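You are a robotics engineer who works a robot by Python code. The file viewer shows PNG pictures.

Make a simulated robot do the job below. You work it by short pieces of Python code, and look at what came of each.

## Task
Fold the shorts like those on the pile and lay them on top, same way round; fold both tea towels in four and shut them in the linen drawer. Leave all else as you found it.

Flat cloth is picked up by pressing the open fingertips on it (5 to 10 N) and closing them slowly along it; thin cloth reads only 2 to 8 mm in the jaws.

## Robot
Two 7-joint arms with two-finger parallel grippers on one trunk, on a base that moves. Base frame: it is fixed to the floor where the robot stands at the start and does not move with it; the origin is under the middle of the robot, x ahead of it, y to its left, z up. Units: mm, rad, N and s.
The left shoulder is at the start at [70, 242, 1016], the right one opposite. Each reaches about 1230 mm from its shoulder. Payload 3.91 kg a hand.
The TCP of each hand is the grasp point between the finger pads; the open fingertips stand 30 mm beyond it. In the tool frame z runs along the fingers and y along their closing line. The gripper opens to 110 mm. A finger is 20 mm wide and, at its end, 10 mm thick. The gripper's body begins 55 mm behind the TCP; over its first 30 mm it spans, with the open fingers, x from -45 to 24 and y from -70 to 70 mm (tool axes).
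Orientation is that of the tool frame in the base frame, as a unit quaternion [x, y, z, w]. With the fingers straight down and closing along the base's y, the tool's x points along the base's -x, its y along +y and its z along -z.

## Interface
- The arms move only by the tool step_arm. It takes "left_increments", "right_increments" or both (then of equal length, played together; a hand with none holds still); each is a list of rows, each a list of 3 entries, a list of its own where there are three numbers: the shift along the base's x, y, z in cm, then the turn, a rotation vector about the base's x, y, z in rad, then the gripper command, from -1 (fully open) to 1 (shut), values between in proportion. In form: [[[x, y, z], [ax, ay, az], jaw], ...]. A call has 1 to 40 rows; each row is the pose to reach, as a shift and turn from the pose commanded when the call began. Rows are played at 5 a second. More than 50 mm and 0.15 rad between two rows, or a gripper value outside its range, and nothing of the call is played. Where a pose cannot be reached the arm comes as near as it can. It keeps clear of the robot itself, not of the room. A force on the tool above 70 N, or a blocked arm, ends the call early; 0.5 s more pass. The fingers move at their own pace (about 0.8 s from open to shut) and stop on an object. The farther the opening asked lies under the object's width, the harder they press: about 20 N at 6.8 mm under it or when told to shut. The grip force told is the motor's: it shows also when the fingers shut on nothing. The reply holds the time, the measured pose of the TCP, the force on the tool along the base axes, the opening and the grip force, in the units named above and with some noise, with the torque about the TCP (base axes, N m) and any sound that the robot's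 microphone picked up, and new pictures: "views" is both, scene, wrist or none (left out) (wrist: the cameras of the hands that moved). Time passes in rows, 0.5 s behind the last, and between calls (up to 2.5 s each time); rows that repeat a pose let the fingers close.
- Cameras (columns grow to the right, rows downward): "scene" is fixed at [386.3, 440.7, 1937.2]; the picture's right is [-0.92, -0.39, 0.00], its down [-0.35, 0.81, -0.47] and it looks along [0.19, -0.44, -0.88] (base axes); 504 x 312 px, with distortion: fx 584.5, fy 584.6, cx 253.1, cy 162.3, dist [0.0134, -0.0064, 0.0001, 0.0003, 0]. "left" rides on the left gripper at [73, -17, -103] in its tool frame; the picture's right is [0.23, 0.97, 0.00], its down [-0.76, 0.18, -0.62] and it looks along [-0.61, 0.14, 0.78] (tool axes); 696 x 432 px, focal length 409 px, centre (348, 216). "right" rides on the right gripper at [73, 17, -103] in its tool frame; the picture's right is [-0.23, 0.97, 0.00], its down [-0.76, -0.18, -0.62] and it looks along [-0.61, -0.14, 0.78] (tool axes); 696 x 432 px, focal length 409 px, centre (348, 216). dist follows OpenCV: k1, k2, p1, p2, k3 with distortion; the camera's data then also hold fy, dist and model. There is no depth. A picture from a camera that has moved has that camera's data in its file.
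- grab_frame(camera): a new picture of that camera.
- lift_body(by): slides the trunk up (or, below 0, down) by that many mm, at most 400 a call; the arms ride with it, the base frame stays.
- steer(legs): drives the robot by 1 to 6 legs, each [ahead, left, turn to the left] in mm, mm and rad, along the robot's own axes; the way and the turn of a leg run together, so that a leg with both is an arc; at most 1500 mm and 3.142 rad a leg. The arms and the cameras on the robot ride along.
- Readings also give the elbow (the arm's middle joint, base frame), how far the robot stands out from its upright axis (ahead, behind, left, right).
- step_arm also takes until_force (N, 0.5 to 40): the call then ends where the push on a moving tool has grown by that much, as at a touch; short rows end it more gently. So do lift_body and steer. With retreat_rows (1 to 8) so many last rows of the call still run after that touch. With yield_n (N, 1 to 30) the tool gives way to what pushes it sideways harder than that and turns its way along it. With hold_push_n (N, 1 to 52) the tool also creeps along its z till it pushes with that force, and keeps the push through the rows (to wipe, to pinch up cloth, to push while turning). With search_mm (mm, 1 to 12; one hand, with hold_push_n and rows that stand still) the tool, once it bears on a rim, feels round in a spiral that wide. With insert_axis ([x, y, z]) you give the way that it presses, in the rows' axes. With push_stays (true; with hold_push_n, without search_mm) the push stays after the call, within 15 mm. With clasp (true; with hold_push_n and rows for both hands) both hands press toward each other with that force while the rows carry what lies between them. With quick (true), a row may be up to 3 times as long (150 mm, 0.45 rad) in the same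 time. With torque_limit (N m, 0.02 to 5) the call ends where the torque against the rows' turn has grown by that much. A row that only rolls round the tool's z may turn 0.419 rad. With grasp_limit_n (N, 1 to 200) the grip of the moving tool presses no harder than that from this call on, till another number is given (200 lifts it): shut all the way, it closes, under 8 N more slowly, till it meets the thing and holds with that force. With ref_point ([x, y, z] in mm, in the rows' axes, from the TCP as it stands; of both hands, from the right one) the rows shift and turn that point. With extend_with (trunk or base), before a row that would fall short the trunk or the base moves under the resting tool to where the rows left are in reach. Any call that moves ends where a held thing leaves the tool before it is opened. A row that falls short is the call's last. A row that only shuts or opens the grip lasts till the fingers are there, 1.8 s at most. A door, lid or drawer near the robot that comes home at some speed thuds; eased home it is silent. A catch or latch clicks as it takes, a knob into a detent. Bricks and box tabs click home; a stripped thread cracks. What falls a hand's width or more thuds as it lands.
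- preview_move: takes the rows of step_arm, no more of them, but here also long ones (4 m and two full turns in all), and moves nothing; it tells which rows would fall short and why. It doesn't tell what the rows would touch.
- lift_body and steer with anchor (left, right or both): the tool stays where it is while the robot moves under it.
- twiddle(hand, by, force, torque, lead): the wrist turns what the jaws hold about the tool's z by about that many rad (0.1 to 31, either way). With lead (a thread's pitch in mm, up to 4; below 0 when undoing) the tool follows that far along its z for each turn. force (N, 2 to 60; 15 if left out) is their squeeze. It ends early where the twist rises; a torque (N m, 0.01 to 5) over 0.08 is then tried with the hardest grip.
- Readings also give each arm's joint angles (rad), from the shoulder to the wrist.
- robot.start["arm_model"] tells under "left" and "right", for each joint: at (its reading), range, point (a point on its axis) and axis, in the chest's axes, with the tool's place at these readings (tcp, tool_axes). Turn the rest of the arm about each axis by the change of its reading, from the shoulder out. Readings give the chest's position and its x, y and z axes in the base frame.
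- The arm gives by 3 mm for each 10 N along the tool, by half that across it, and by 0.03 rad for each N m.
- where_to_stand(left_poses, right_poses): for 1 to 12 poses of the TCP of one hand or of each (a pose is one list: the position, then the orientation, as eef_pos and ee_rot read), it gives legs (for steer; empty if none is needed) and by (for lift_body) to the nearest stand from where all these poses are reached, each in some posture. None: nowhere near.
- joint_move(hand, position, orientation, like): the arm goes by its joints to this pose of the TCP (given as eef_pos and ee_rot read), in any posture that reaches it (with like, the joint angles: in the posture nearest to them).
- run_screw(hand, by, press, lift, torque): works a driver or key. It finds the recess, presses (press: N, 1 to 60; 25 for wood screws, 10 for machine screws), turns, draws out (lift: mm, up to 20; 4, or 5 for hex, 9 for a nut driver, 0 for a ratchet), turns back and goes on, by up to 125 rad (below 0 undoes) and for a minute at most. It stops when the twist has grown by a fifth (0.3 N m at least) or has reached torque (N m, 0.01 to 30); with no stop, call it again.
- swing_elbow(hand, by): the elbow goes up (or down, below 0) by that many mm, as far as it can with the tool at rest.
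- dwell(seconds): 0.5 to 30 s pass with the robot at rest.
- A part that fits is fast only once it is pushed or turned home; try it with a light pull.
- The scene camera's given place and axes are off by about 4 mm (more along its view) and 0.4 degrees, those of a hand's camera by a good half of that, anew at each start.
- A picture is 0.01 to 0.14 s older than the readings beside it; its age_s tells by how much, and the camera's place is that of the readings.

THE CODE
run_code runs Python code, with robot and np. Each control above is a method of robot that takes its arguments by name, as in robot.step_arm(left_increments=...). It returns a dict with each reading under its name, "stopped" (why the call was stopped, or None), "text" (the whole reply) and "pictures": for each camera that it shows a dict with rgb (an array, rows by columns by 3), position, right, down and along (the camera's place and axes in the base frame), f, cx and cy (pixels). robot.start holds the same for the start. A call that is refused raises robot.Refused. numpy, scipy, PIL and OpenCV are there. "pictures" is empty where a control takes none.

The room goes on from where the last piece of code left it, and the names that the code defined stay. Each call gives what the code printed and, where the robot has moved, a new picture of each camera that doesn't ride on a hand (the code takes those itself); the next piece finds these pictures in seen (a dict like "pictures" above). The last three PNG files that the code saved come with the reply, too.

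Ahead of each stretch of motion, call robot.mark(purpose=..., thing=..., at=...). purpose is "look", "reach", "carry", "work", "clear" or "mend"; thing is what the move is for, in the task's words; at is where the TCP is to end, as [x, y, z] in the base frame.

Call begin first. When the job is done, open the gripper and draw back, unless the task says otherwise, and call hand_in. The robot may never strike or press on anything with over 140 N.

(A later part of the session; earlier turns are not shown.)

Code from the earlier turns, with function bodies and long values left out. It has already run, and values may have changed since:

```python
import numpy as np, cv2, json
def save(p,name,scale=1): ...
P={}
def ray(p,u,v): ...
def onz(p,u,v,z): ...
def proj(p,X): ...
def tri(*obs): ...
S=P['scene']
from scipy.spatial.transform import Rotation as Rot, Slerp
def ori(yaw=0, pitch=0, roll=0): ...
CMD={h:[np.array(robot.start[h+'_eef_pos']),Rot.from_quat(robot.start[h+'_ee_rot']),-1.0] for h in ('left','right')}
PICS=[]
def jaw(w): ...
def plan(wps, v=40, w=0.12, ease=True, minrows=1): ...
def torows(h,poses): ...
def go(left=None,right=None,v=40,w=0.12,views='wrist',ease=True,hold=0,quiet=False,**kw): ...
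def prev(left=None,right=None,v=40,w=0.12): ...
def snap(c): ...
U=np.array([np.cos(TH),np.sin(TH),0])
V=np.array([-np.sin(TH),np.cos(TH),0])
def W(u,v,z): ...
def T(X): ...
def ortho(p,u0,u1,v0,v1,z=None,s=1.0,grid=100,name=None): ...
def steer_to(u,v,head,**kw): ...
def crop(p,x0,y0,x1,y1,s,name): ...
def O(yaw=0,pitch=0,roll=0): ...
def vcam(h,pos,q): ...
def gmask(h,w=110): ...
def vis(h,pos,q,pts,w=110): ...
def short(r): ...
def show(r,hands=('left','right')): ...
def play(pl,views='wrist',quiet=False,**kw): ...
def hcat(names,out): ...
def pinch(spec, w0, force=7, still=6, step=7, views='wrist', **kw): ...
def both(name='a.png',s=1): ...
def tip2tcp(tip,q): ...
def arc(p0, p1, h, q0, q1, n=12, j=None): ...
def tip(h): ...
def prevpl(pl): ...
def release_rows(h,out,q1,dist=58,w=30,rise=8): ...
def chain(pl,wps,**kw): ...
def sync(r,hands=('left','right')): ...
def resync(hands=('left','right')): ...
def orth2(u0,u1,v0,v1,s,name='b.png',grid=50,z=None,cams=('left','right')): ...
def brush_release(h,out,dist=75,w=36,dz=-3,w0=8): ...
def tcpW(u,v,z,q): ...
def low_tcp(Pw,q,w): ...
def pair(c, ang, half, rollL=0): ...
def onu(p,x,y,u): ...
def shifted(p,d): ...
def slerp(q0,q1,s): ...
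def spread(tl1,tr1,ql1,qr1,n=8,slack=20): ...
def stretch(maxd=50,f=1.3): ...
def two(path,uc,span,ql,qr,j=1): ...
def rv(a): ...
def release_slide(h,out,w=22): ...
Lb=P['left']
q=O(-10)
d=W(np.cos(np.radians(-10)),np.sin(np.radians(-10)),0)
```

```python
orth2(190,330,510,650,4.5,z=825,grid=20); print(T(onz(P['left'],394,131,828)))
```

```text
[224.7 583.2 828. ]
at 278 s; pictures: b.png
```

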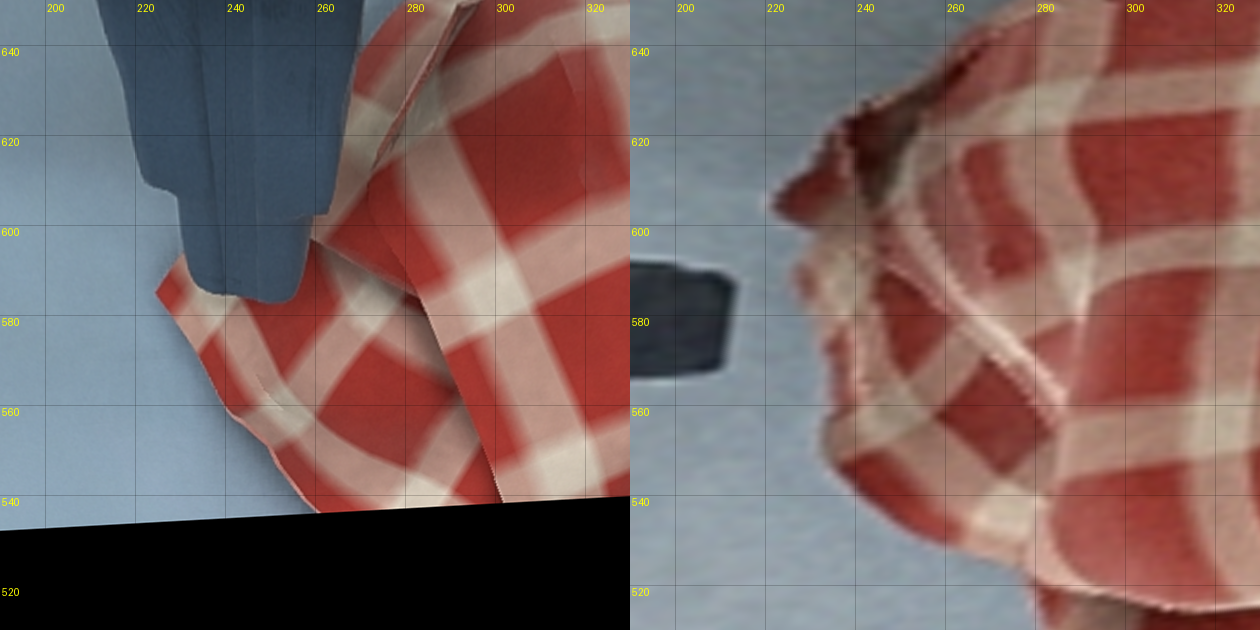

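```python
q=O(0)
pl=plan({'left':[(tcpW(238,582,832,q),q,1),(tcpW(238,582,821.3,q),q,1)]},v=14,ease=False)
pl['left']+=[pl['left'][-1]]
pl=chain(pl,{'left':[(tcpW(150,578,821.3,q),q,1)]},v=16,ease=False)
pl=chain(pl,{'left':[(tcpW(150,578,835,q),q,1),(tcpW(168,574,868,q),q,jaw(52))]},v=16,ease=False)
pl['left']+=[pl['left'][-1]]*2
r=play(pl); snap('right'); both(); orth2(110,290,500,660,3.8,z=825,grid=20)
```

```text
t 281.9 stopped: None []
  left T [168.2 574.1 897.3] F [0.1, -0.1, 0.5] w 52.0 gf 0.1 elbT [-286.3  529.3 1313. ] q [1.59, 0.23, -2.03, 1.784, 1.48, -1.114, 1.578]
   left_mean force : [-0.16, 0.06, 0.55]
   right_mean force : [-0.06, 0.18, -0.12]
at 282 s; pictures: scene, a.png, b.png
```

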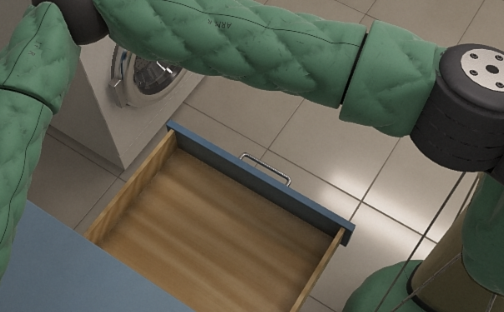

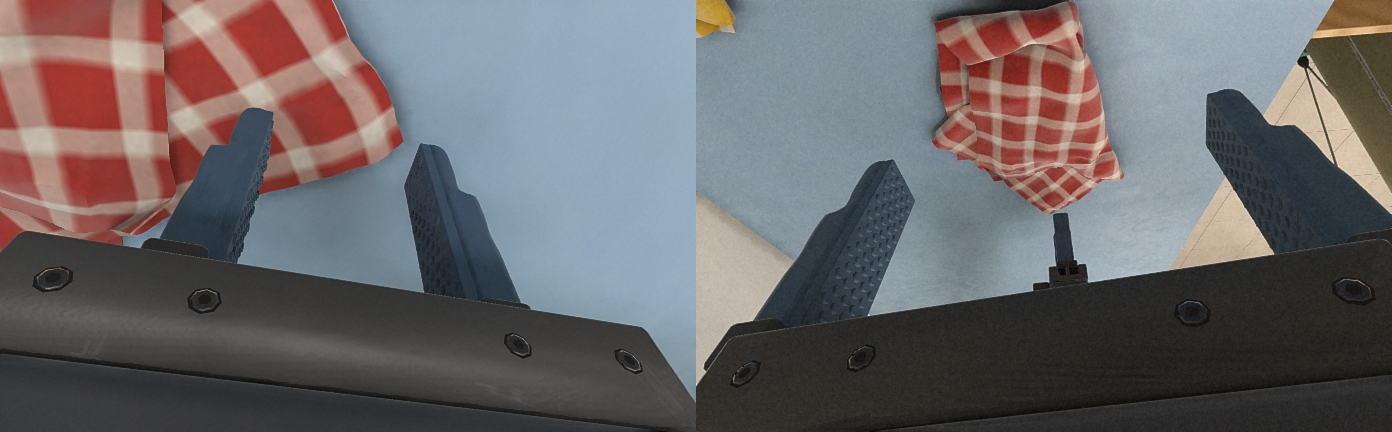

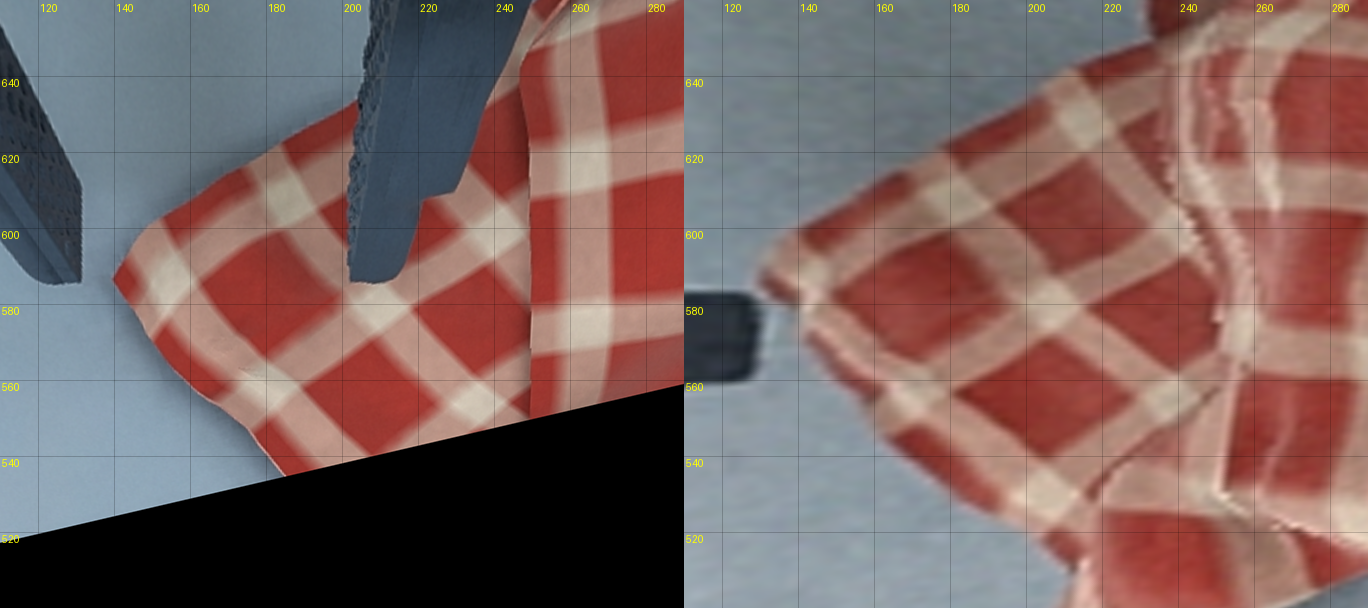

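```python
robot.mark(purpose='reach',thing='red tea towel',at=tcpW(180,583,822,q).tolist())
r=go(left=[(tcpW(176,583,838,q),q,None),(tcpW(176,583,822,q),q,None)],v=16,hold=1)
crop(P['left'],200,0,460,260,3,'/tmp/a.bmp')
r=pinch({'left':U*0.3},52,force=7,still=4,step=6); crop(P['left'],200,0,460,260,3,'/tmp/b.bmp'); hcat(['/tmp/a.bmp','/tmp/b.bmp'],'a.png')
```

```text
t 283.4 stopped: None []
  left T [175.5 583.2 851.8] F [0.0, 0.7, 2.8] w 52.0 gf 0.4 elbT [-270.4  531.1 1284. ] q [1.539, 0.197, -2.058, 1.712, 1.454, -1.08, 1.559]
t 287.6 stopped: None []
  left T [182.7 583.1 851.6] F [-1.7, 0.5, 7.3] w 6.5 gf 2.7 elbT [-263.3  531.2 1281. ] q [1.534, 0.187, -2.051, 1.703, 1.449, -1.087, 1.567]
   left_mean force : [-1.8, 0.45, 7.16]
   right_mean force : [0.06, 0.35, 0.08]
at 288 s; pictures: scene, a.png
```

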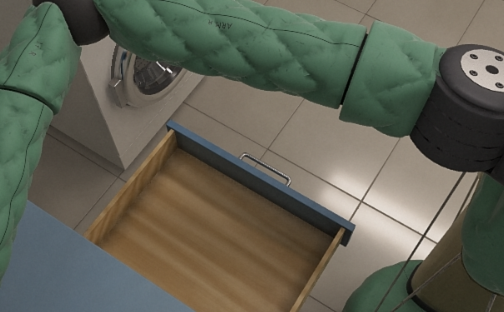

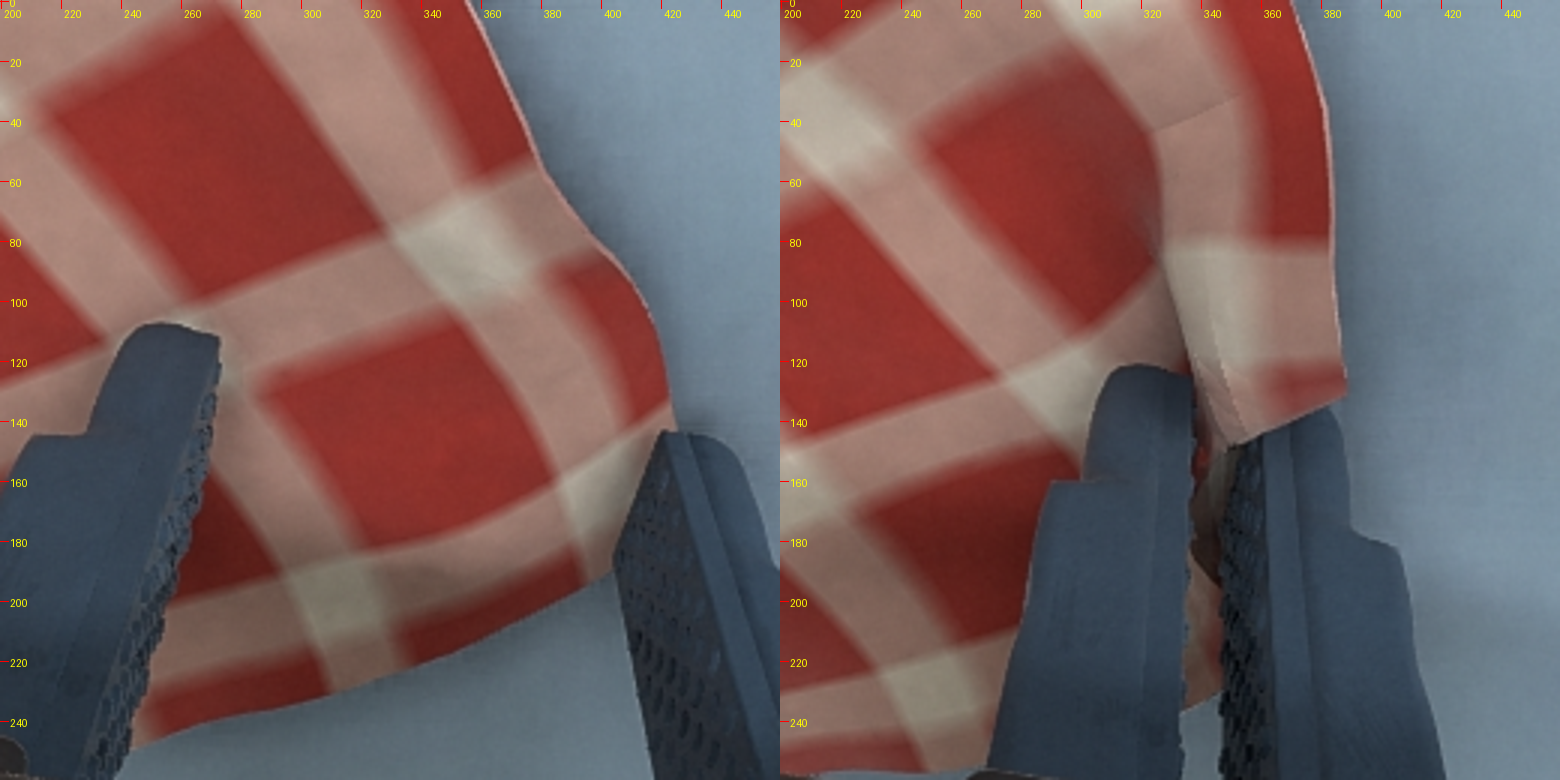

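```python
robot.mark(purpose='work',thing='red tea towel',at=W(100,770,1560).tolist())
r=go(left=[(tcpW(183,583,860,q),q,1),(tcpW(175,610,1000,q),q,1)],v=22,views=None)
if r['left_grip_width']>1:
    r=go(left=[(tcpW(140,690,1280,O(0,6)),O(0,6),1),(tcpW(100,770,1530,O(0,15)),O(0,15),1)],right=[(W(540,560,1080),O(85,45),jaw(90)),(W(460,520,1090),O(68,62),jaw(80))],v=30)
    robot.dwell(seconds=3); Rh1=snap('right'); save(Rh1,'a.png',2)
```

```text
t 290.2 stopped: None []
  left T [ 174.6  610.3 1029.9] F [-0.1, 0.1, -0.2] w 2.4 gf 20.1 elbT [-301.4  522.7 1383. ] q [1.716, 0.26, -1.911, 1.777, 1.651, -1.237, 1.487]
t 295.0 stopped: None []
  left T [ 100.4  762.6 1559. ] F [-0.2, 0.1, -0.1] w 2.4 gf 20.0 elbT [-310.7  434.9 1615. ] q [2.169, 0.281, -1.653, 1.29, 1.874, -1.66, 1.018]
  right T [ 460.4  520.  1090.8] F [-0.8, 0.8, -0.1] w 80.9 gf 0.0 elbT [ 826.5   13.5 1308. ] q [1.658, 1.59, -1.932, 2.115, 2.489, -0.656, -1.312]
at 299 s; pictures: scene, a.png
```

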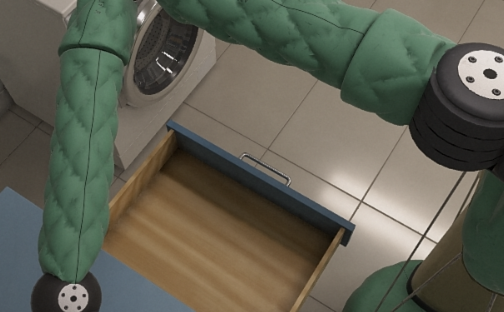

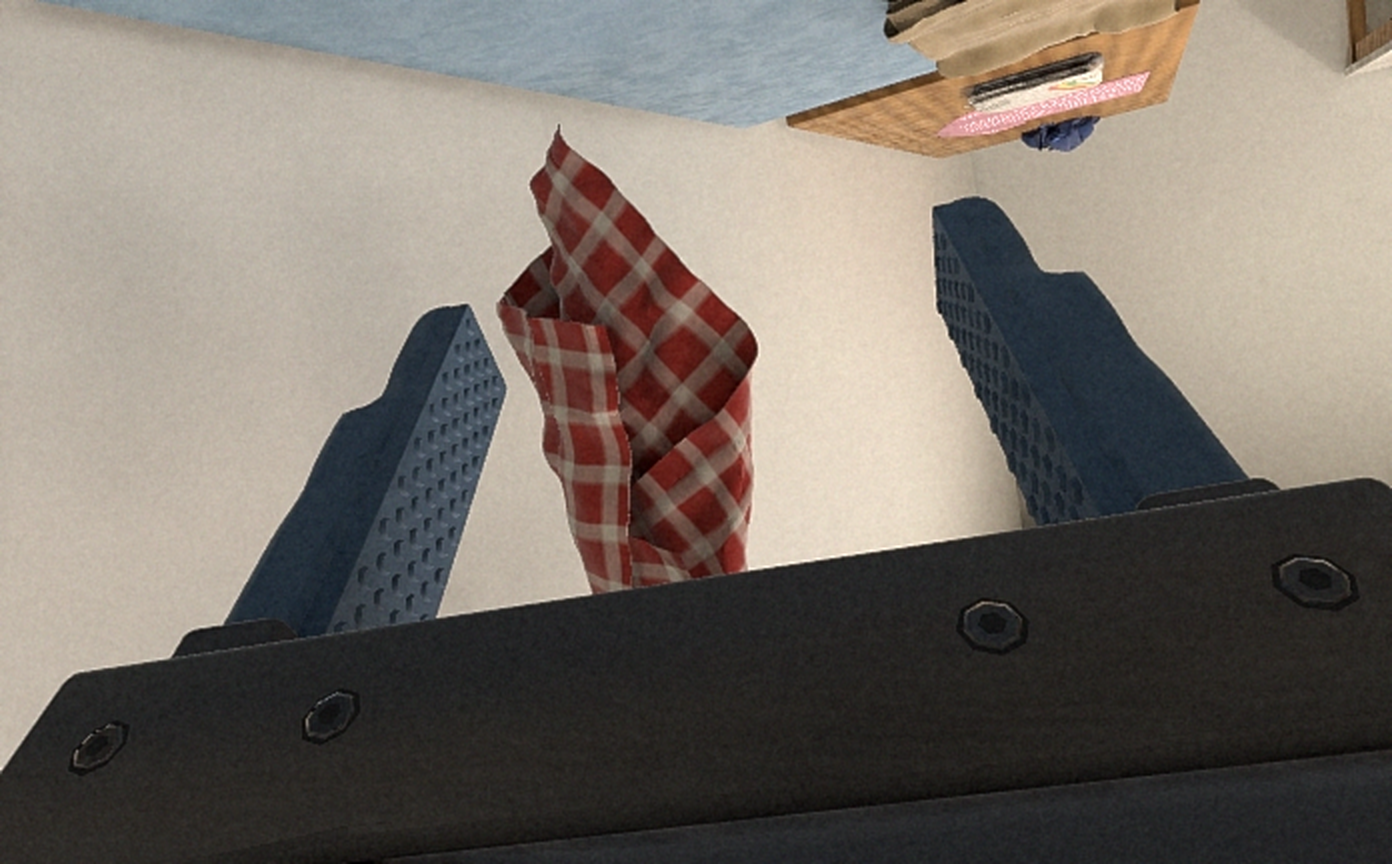

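```python
Rh1=snap('right')
robot.mark(purpose='reach',thing='red tea towel',at=W(170,560,1100).tolist())
pl=plan({'right':[(W(330,560,1095),O(45,66),jaw(70)),(W(170,560,1100),O(15,70),jaw(60))]},v=36)
if prevpl(pl):
    r=play(pl); Rh2=snap('right'); crop(Rh1,220,40,420,320,3,'/tmp/a.bmp');crop(Rh2,200,0,500,300,2.8,'/tmp/b.bmp');hcat(['/tmp/a.bmp','/tmp/b.bmp'],'a.png')
```

```text
every row is in reach
t 302.3 stopped: None []
  right T [ 169.9  559.7 1100.7] F [-0.8, 0.8, 0.3] w 61.2 gf 0.0 elbT [ 708.6  311.8 1209. ] q [1.25, 0.958, -1.62, 2.461, -0.014, -1.248, 1.503]
at 302 s; pictures: scene, a.png
```

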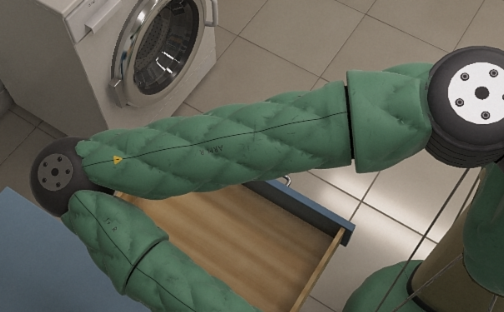

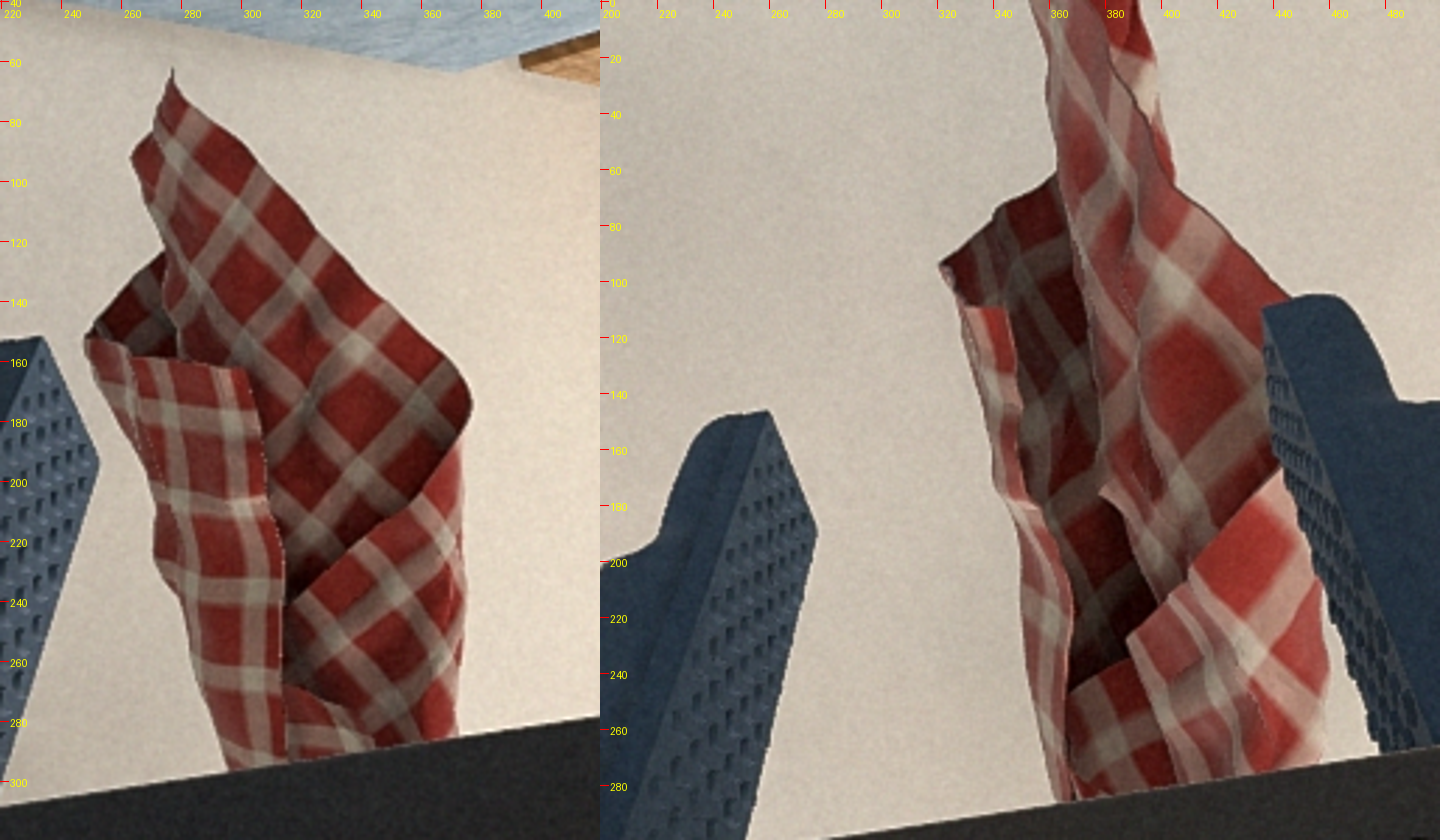

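```python
for nm,a,b in [('D',(301,162),(344,109)),('edge40',(308,208),(355,182)),('bottom',(263,158),(329,110)),('bottom2',(248,152),(321,94))]:
    X,e=tri((Rh1,*a),(Rh2,*b)); print(nm,T(X),np.round(e,1))
X,e=tri((Rh1,322,218),(Rh2,400,165)); print('sheet?',T(X),e)
print(T(Rh2['position']))
```

```text
D [ 131.2  765.1 1084.6] [0.6 0.6]
edge40 [ 134.7  767.8 1144.5] [0.3 0.3]
bottom [ 136.5  819.6 1077.5] [8.5 8.5]
bottom2 [ 137.5  842.2 1064. ] [7.1 7.1]
sheet? [  90.3  781.5 1156.1] [12.32387586375908, 12.323875863758945]
[ 185.   438.1 1066.9]
at 302 s; pictures: none, as the robot has not moved
```

```python
resync(('right',))
qg=O(0,90)
robot.mark(purpose='reach',thing='red tea towel',at=tcpW(135,790,1098,qg).tolist())
pl=plan({'right':[(tcpW(135,715,1098,qg),qg,jaw(32)),(tcpW(135,740,1098,qg),qg,jaw(32))]},v=26,w=0.1)
r=play(pl); Rh3=P['right']; crop(Rh3,230,0,470,260,3.5,'a.png')
print(proj(Rh3,[W(131.2,765.1,1084.6),W(134.7,767.8,1144.5)]))
```

```text
resync right [-0.1 -0.3  0.7] 0.005
t 304.5 stopped: None []
  right T [ 135.   710.1 1098.4] F [-0.8, 0.5, 0.6] w 32.0 gf 0.0 elbT [ 616.2  389.4 1158. ] q [1.189, 0.717, -1.583, 2.105, -0.408, -1.403, 1.653]
[[349.8  87.7]
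 [370.6 203.4]]
at 305 s; pictures: scene, a.png
```

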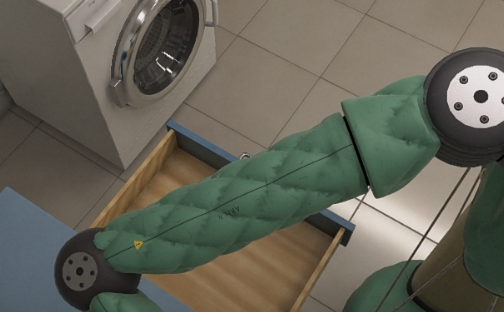

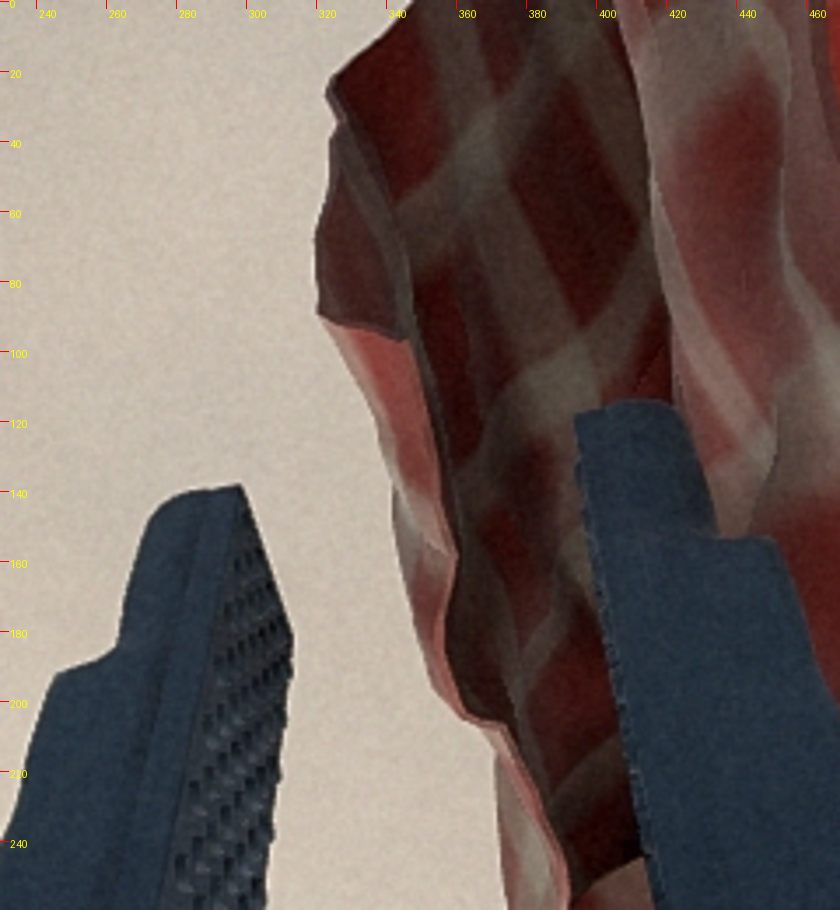

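```python
pl=plan({'right':[(tcpW(136,789,1099,qg),qg,jaw(32))]},v=18,ease=False)
p,q,j=pl['right'][-1]
pl['right']+=[(p,q,jaw(32)),(p,q,jaw(16)),(p,q,1),(p,q,1),(p,q,1)]
r=play(pl); save(P['right'],'a.png',1.3); print(np.linalg.norm(tip('left')-tip('right')))
```

```text
t 306.8 stopped: None []
  right T [ 136.6  759.5 1098.8] F [-1.0, 1.0, 0.7] w 2.0 gf 19.8 elbT [ 605.3  399.7 1163. ] q [1.21, 0.693, -1.567, 2.004, -0.382, -1.325, 1.669]
   left_mean force : [0.06, 0.21, -0.09]
   right_mean force : [-0.92, 0.9, 0.58]
432.91800609353265
at 307 s; pictures: scene, a.png
```

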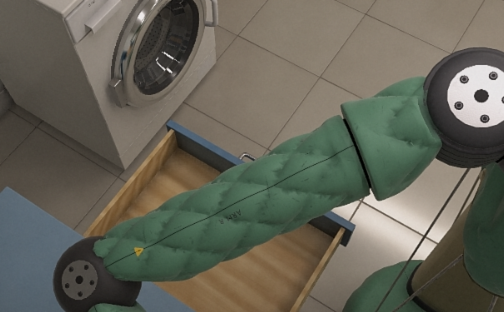

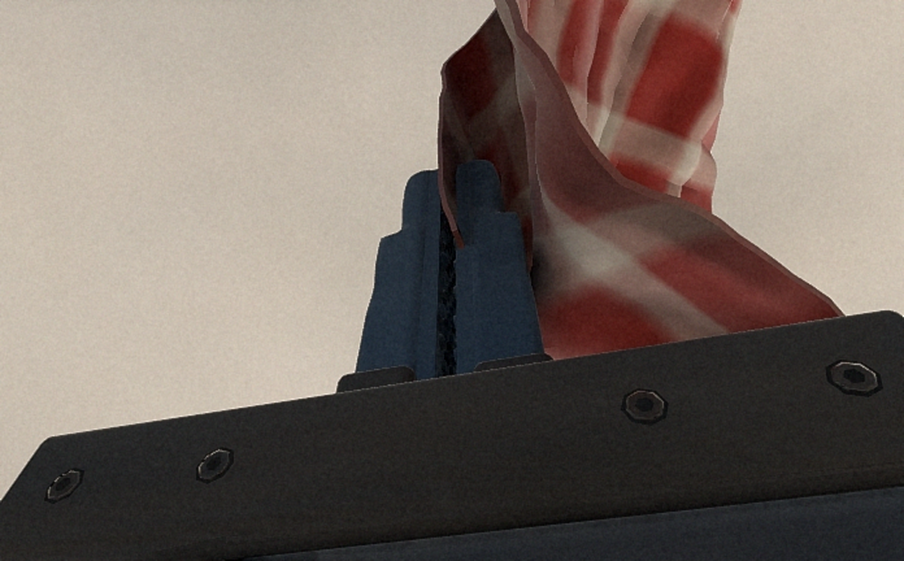

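```python
for i,(c,p) in enumerate(PICS):
    if c=='left':
        t=T(p['position'])
        if abs(t[0]-215)<60 and abs(t[1]-550)<40 and t[2]>1120: print(i,t)
Sn=snap('scene'); 
crop(Lb,20,40,260,200,4,'a.png')
S0=S; crop(S0,70,100,380,312,4,'b.png')
```

```text
65 [ 217.7  538.9 1166. ]
76 [ 156.5  513.  1639.2]
at 307 s; pictures: a.png, b.png
```

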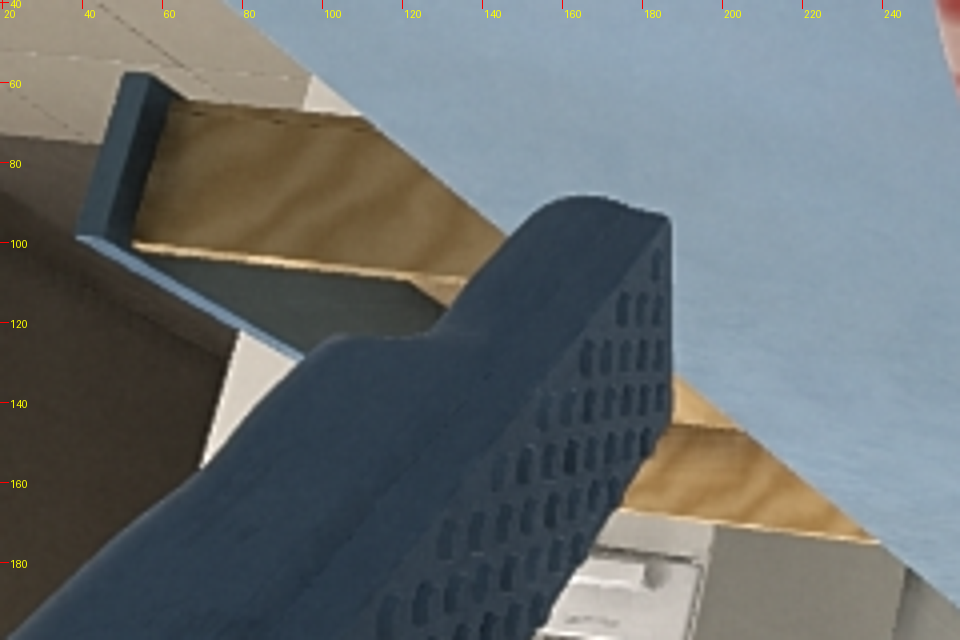

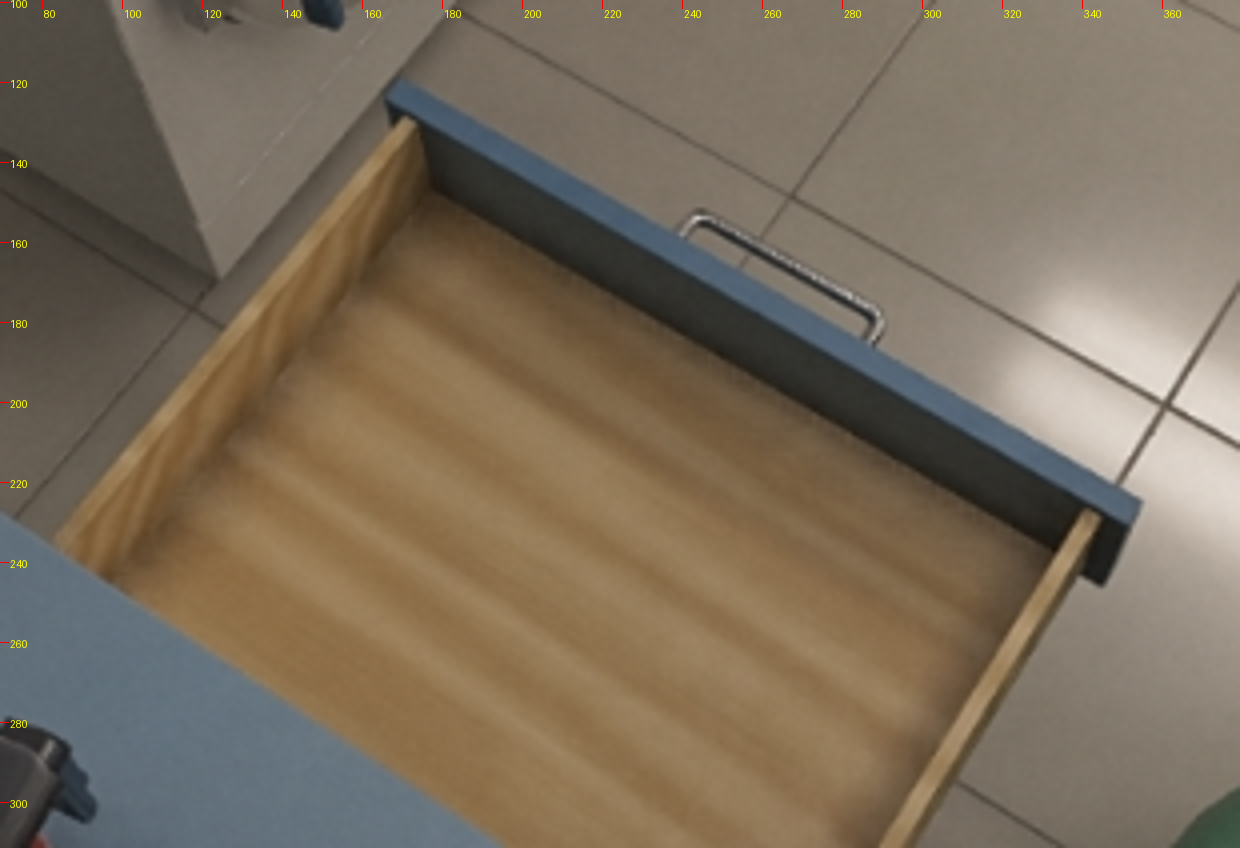

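```python
for nm,a,b in [('front top outer-left',(354.5,224.5),(38,98)),('front top inner-left',(350,231),(45.5,99)),('front bottom inner-left',(345,245.5),(57,57)),('side top at front',(344,228),(52,100))]:
    X,e=tri((S0,*a),(Lb,*b)); print(nm,T(X),np.round(e,1))
def onv(p,x,y,v):
    o,d=ray(p,x,y); t=(v-o@V)/(d@V); return T(o+d*t)
zf=T(tri((S0,354.5,224.5),(Lb,38,98))[0])[2]
print('front right top',T(onz(S0,170.5,119,zf)),T(onz(S0,166,124,zf)))
vin=T(onz(S0,166,124,zf))[1]
print('floor right front',onv(S0,177.5,147,vin),'floor left front',onv(S0,334,237,vin),'right wall top',onv(S0,173,129.5,vin))
print('side bottom',onv(Lb,62,64,vin))
for z in (zf-40,zf-55,zf-70): print('handle',T(onz(S0,244,153,z)),T(onz(S0,290,179,z)))
```

```text
front top outer-left [378.5 -19.3 781. ] [5.2 5.2]
front top inner-left [379.2  -1.5 781.1] [5.7 5.7]
front bottom inner-left [379.1  -5.6 683.5] [4.8 4.8]
side top at front [394.1  -2.2 775.9] [4.9 4.9]
front right top [868.9 -16.6 781. ] [869.5   0.2 781. ]
floor right front [848.8   0.2 692.9] floor left front [411.6   0.2 698.7] right wall top [850.4   0.2 773.4]
side bottom [383.2   0.2 696.1]
handle [687.1 -51.9 741. ] [561.2 -51.9 741. ]
handle [691.9 -58.8 726. ] [564.4 -58.8 726. ]
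handle [696.7 -65.7 711. ] [567.6 -65.7 711. ]
at 307 s; pictures: none, as the robot has not moved
```

```python
ql,qr=O(0,15),O(180,8)
def ru(a): return Rot.from_rotvec(V*np.radians(-a))   # a>0: fingers lean toward +u
print(T(ru(30).apply([0,0,-1])))
def twov(path,vl,vr,ql,qr,j=1):
    Lw=[];Rw=[]
    for pt in path:
        u,z=pt[:2]; ro=pt[2] if len(pt)>2 else 0
        a,b=ru(ro)*ql,ru(ro)*qr
        Lw.append((tcpW(u,vl,z,a),a,j)); Rw.append((tcpW(u,vr,z,b),b,j))
    return Lw,Rw
def spread2(tl1,tr1,ql1,qr1,qrm,n=10,slack=25):
    Lw,Rw=spread(tl1,tr1,ql1,qr1,n,slack)
    sl=Slerp([0,0.5,1],Rot.concatenate([CMD['right'][1],qrm,qr1])); out=[]
    for k,(p,q,j) in enumerate(Rw):
        t=p+q.apply([0,0,30]); qq=sl((k+1)/n); out.append((tip2tcp(t,qq),qq,j))
    return Lw,out
Lw,Rw=spread2(W(100,400,1200),W(100,825,1200),ql,qr,O(90,45))
plS=plan({'left':Lw,'right':Rw},v=32,w=0.13); print(len(plS['left'])); prevpl(plS)
L2,R2=twov([(100,1140),(140,1090),(270,1000),(440,935),(340,962),(250,920,25),(185,838,42)],338,788,ql,qr)
prevpl(chain(plS,{'left':L2,'right':R2}))
for u in (250,300):
  for ro in (-72,-60):
    qe=O(90,0,ro); print(u,ro,robot.where_to_stand(right_poses=[list(tcpW(u,320,823,qe))+list(qe.as_quat()),list(tcpW(u,270,823,qe))+list(qe.as_quat())])['text'][:300])
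```

```text
[ 0.5  0.  -0.9]
29
every row is in reach
left hand would fall short: row 36, 37, 38, 39, 40 (row 36: the arm would meet the other arm; short by 49.0 mm and 0.192 rad; another posture of the arm reaches the last pose; with extend_with the robot looks for a place from which the rows are in reach)
right hand would fall short: row 35, 36, 40 (row 35: the arm would meet the robot's body; short by 2.0 mm and 0.471 rad; another posture of the arm reaches the last pose; with extend_with the robot looks for a place from which the rows are in reach)
250 -72 legs: []
by: 0.0
250 -60 legs: []
by: 0.0
300 -72 legs: []
by: 0.0
300 -60 legs: []
by: 0.0
at 307 s; pictures: scene
```

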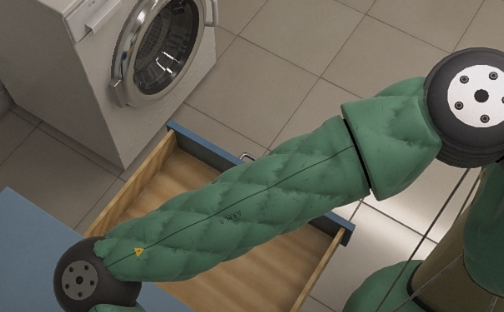

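```python
robot.mark(purpose='work',thing='red tea towel',at=Rw[-1][0].tolist())
r=play(plS,views=None)
if not r['stopped'] and not short(r):
    r=stretch(60); both()
```

```text
t 314.4 stopped: None []
  left T [ 100.2  392.7 1229.9] F [-0.1, 0.2, 0.1] w 2.4 gf 20.4 elbT [-365.7  447.8 1567. ] q [2.086, 0.384, -1.766, 2.377, 1.656, -1.33, 1.967]
  right T [  99.6  828.7 1229.2] F [0.1, -0.4, -0.4] w 2.0 gf 20.0 elbT [ 417.8  470.1 1537. ] q [2.037, 0.297, -2.166, 1.288, -0.906, 1.405, 0.756]
t 316.8 stopped: stopped in row 9 (left hand): the force on the tool changed by as much as was asked; the commanded pose now lies on the row's line, as far along as the tool got []
  left T [  99.3  376.1 1229.2] F [0.2, 0.9, -0.2] w 2.4 gf 20.3 elbT [-360.6  447.6 1570. ] q [2.091, 0.374, -1.754, 2.403, 1.66, -1.332, 2.004]
  right T [ 100.   844.6 1230. ] F [0.1, -0.7, 0.0] w 2.0 gf 20.0 elbT [ 405.9  474.2 1533. ] q [2.026, 0.274, -2.175, 1.232, -0.892, 1.417, 0.723]
   stopped in row 9 (left hand) : the force on the tool changed by as much as was asked; the commanded pose now lies on the row's line, as far along as the tool got
span 456.5510455154528
at 317 s; pictures: scene, a.png
```

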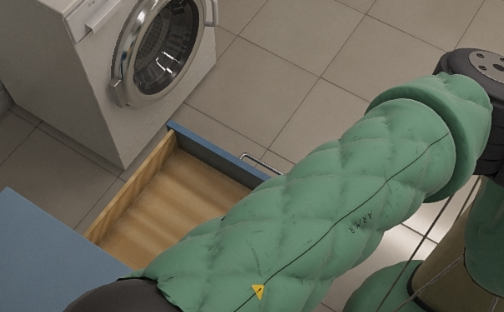

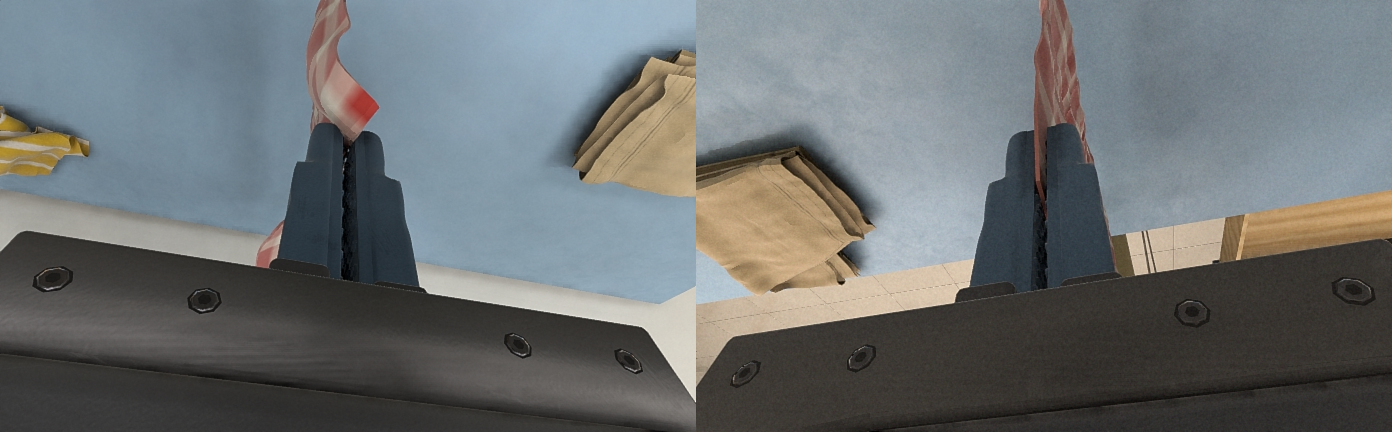

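```python
vl,vr=335,789
L2,R2=twov([(100,1145),(140,1090),(270,1000),(440,935),(390,958),(340,962)],vl,vr,ql,qr)
plA=plan({'left':L2,'right':R2},v=28); print(len(plA['left'])); prevpl(plA)
for tl in (42,30):
    L3,R3=twov([(280,945,tl/3),(220,895,tl*.75),(190,850,tl),(188,838,tl)],vl,vr,ql,qr)
    pl=chain(plan({'left':L2,'right':R2},v=45,ease=False),{'left':L3,'right':R3},v=30,ease=False); print(len(pl['left'])); prevpl(pl)
```

```text
24
every row is in reach
22
every row is in reach
22
every row is in reach
at 317 s; pictures: scene
```

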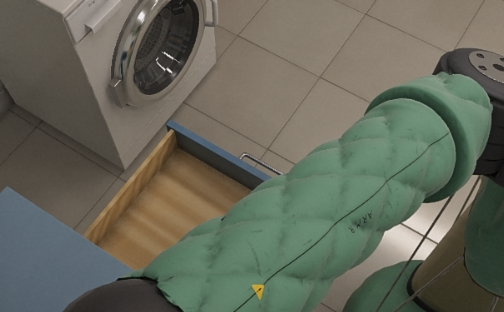

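```python
robot.mark(purpose='work',thing='red tea towel',at=tcpW(188,789,838,ru(42)*qr).tolist())
r=play(plA); both(); orth2(100,460,260,860,1.5,z=823)
```

```text
t 323.4 stopped: None []
  left T [340.2 327.  991.7] F [0.1, 0.4, 0.0] w 2.4 gf 20.0 elbT [ -62.2  517.9 1349. ] q [1.651, -0.185, -1.894, 2.023, 1.274, -1.403, 2.269]
  right T [339.8 793.5 991.2] F [0.2, -0.6, 0.0] w 2.0 gf 20.4 elbT [ 597.1  429.8 1388. ] q [1.773, 0.663, -2.15, 1.45, -1.255, 1.251, 0.651]
at 324 s; pictures: scene, a.png, b.png
```

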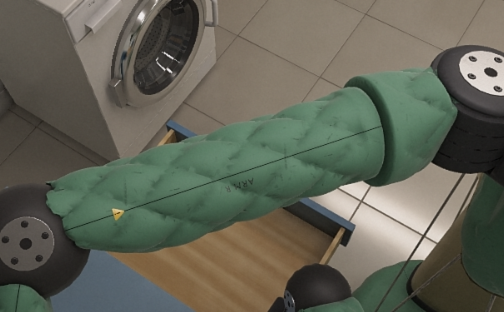

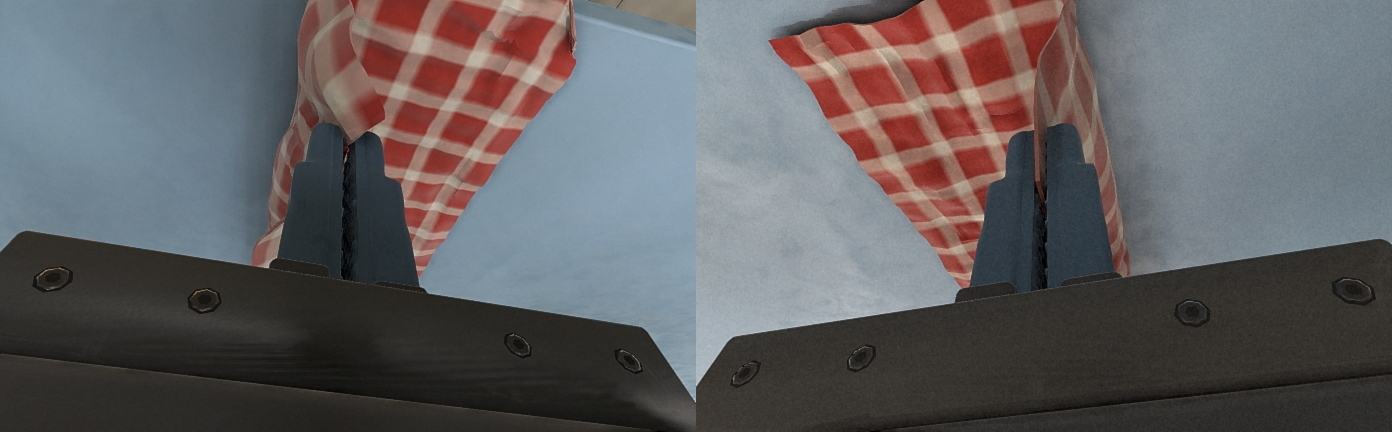

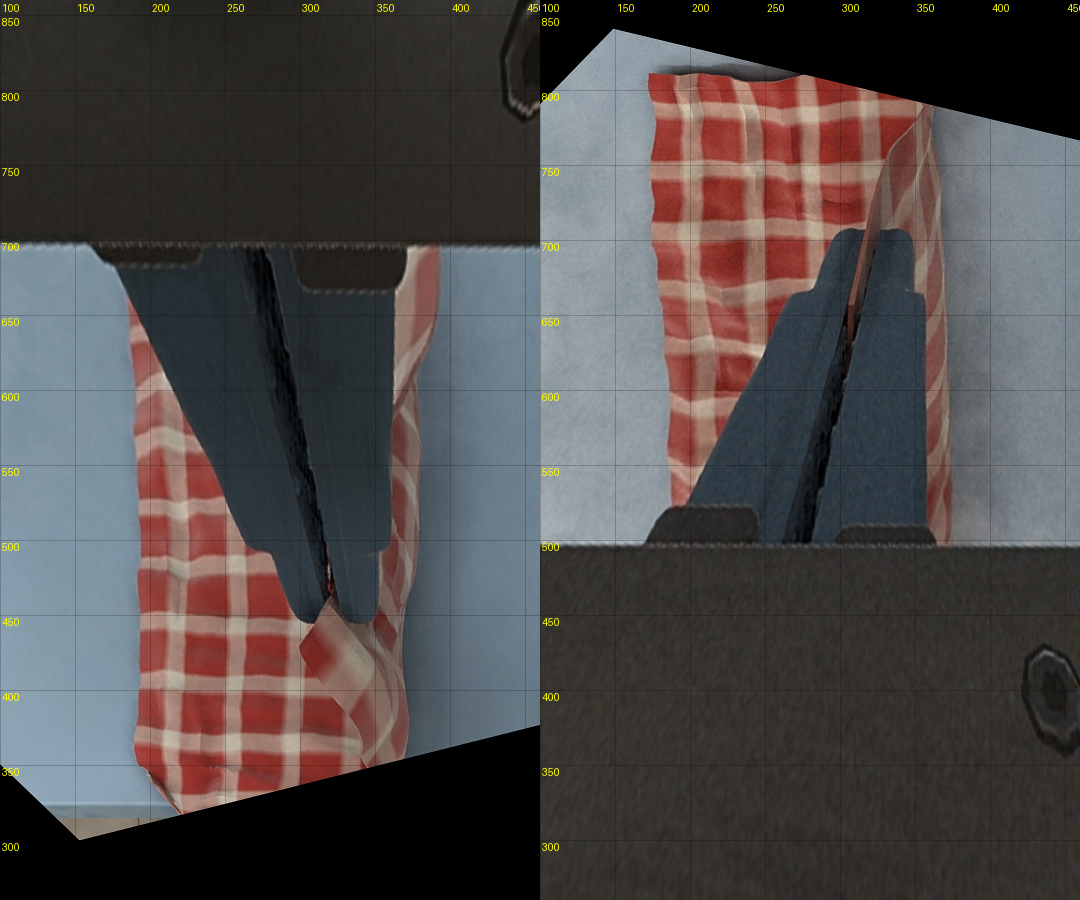

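```python
def fold_end(ul,ur,vl,vr,ql,qr,tl=42):
    Lw=[];Rw=[]
    for f,z,a in [(0.38,945,tl/3),(0.78,895,tl*.75),(0.98,850,tl),(1,837,tl)]:
        for lst,h,ue,ve,q in ((Lw,'left',ul,vl,ql),(Rw,'right',ur,vr,qr)):
            t0=T(tip(h)); qq=ru(a)*q
            lst.append((tcpW(t0[0]*(1-f)+ue*f,t0[1]*(1-f)+ve*f,z,qq),qq,1))
    return Lw,Rw
L3,R3=fold_end(238,203,343,796,ql,qr)
pl=plan({'left':L3,'right':R3},v=22)
if prevpl(pl):
    r=play(pl); both('b.png')
    pl={h:release_slide(h,-U,w=24) for h in ('left','right')}
    pl=chain(pl,{'left':[(W(150,345,940),O(-10,10,-20),jaw(60)),(W(40,430,1090),O(-70,5),-1)],'right':[(W(125,790,940),O(175,5,20),jaw(60)),(W(420,580,1090),O(110,0),-1)]},v=42,w=0.14)
    ok=prevpl(pl)
```

```text
every row is in reach
t 327.5 stopped: None []
  left T [219.  334.9 859.2] F [0.0, -0.4, 0.1] w 2.4 gf 19.8 elbT [-332.1  489.  1142. ] q [1.262, 0.314, -2.077, 2.25, 0.195, -0.953, 2.531]
  right T [183.4 800.3 858.5] F [0.4, -1.3, 0.2] w 2.0 gf 19.9 elbT [ 359.3  527.1 1285. ] q [1.548, 0.185, -2.224, 1.162, -1.616, 1.644, 1.038]
every row is in reach
at 328 s; pictures: scene, b.png
```

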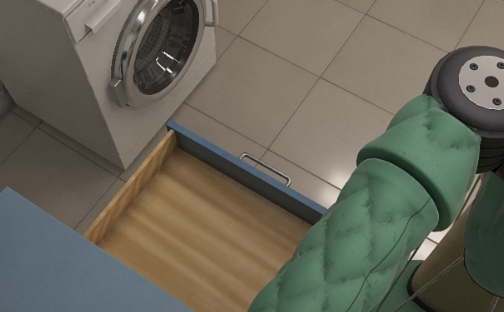

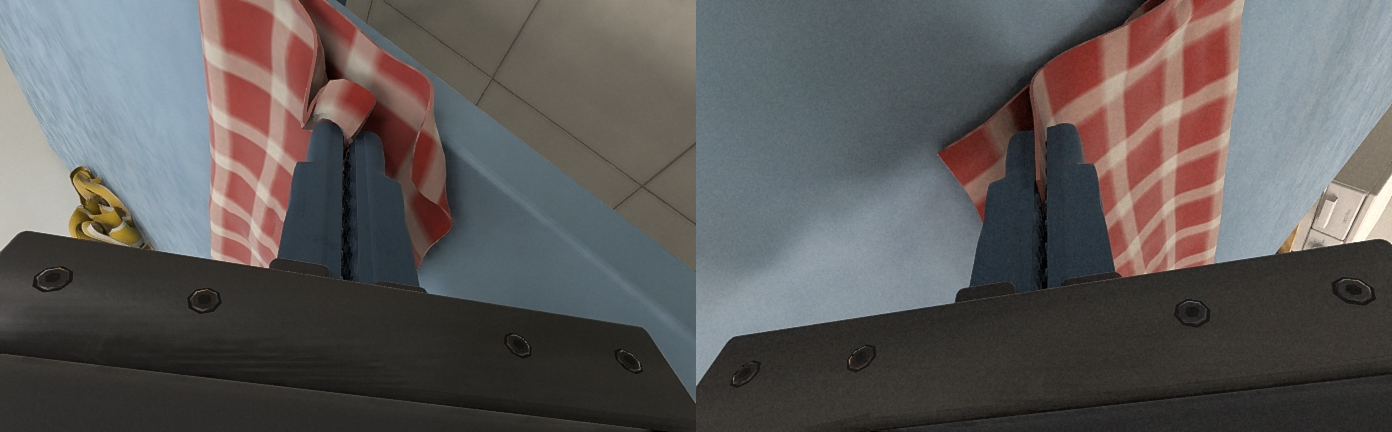

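```python
robot.mark(purpose='clear',thing='red tea towel',at=W(420,580,1090).tolist())
r=play(pl); resync(); both(); orth2(100,460,250,860,1.5,z=826)
```

```text
t 332.9 stopped: None []
  left T [  41.4  429.7 1089.7] F [0.1, 0.1, 0.2] w 108.5 gf 0.1 elbT [-380.2  432.1 1582. ] q [2.161, 0.4, -2.241, 2.342, 1.658, -0.841, 0.536]
  right T [ 421.5  581.3 1089.7] F [0.0, 0.0, 0.1] w 108.1 gf 0.0 elbT [ 769.8  226.9 1380. ] q [1.892, 1.161, -2.016, 2.072, -1.538, 1.377, 2.091]
resync left [ 1.3 -0.5 -0.3] 0.005
resync right [ 1.7  1.1 -0.3] 0.004
at 333 s; pictures: scene, a.png, b.png
```

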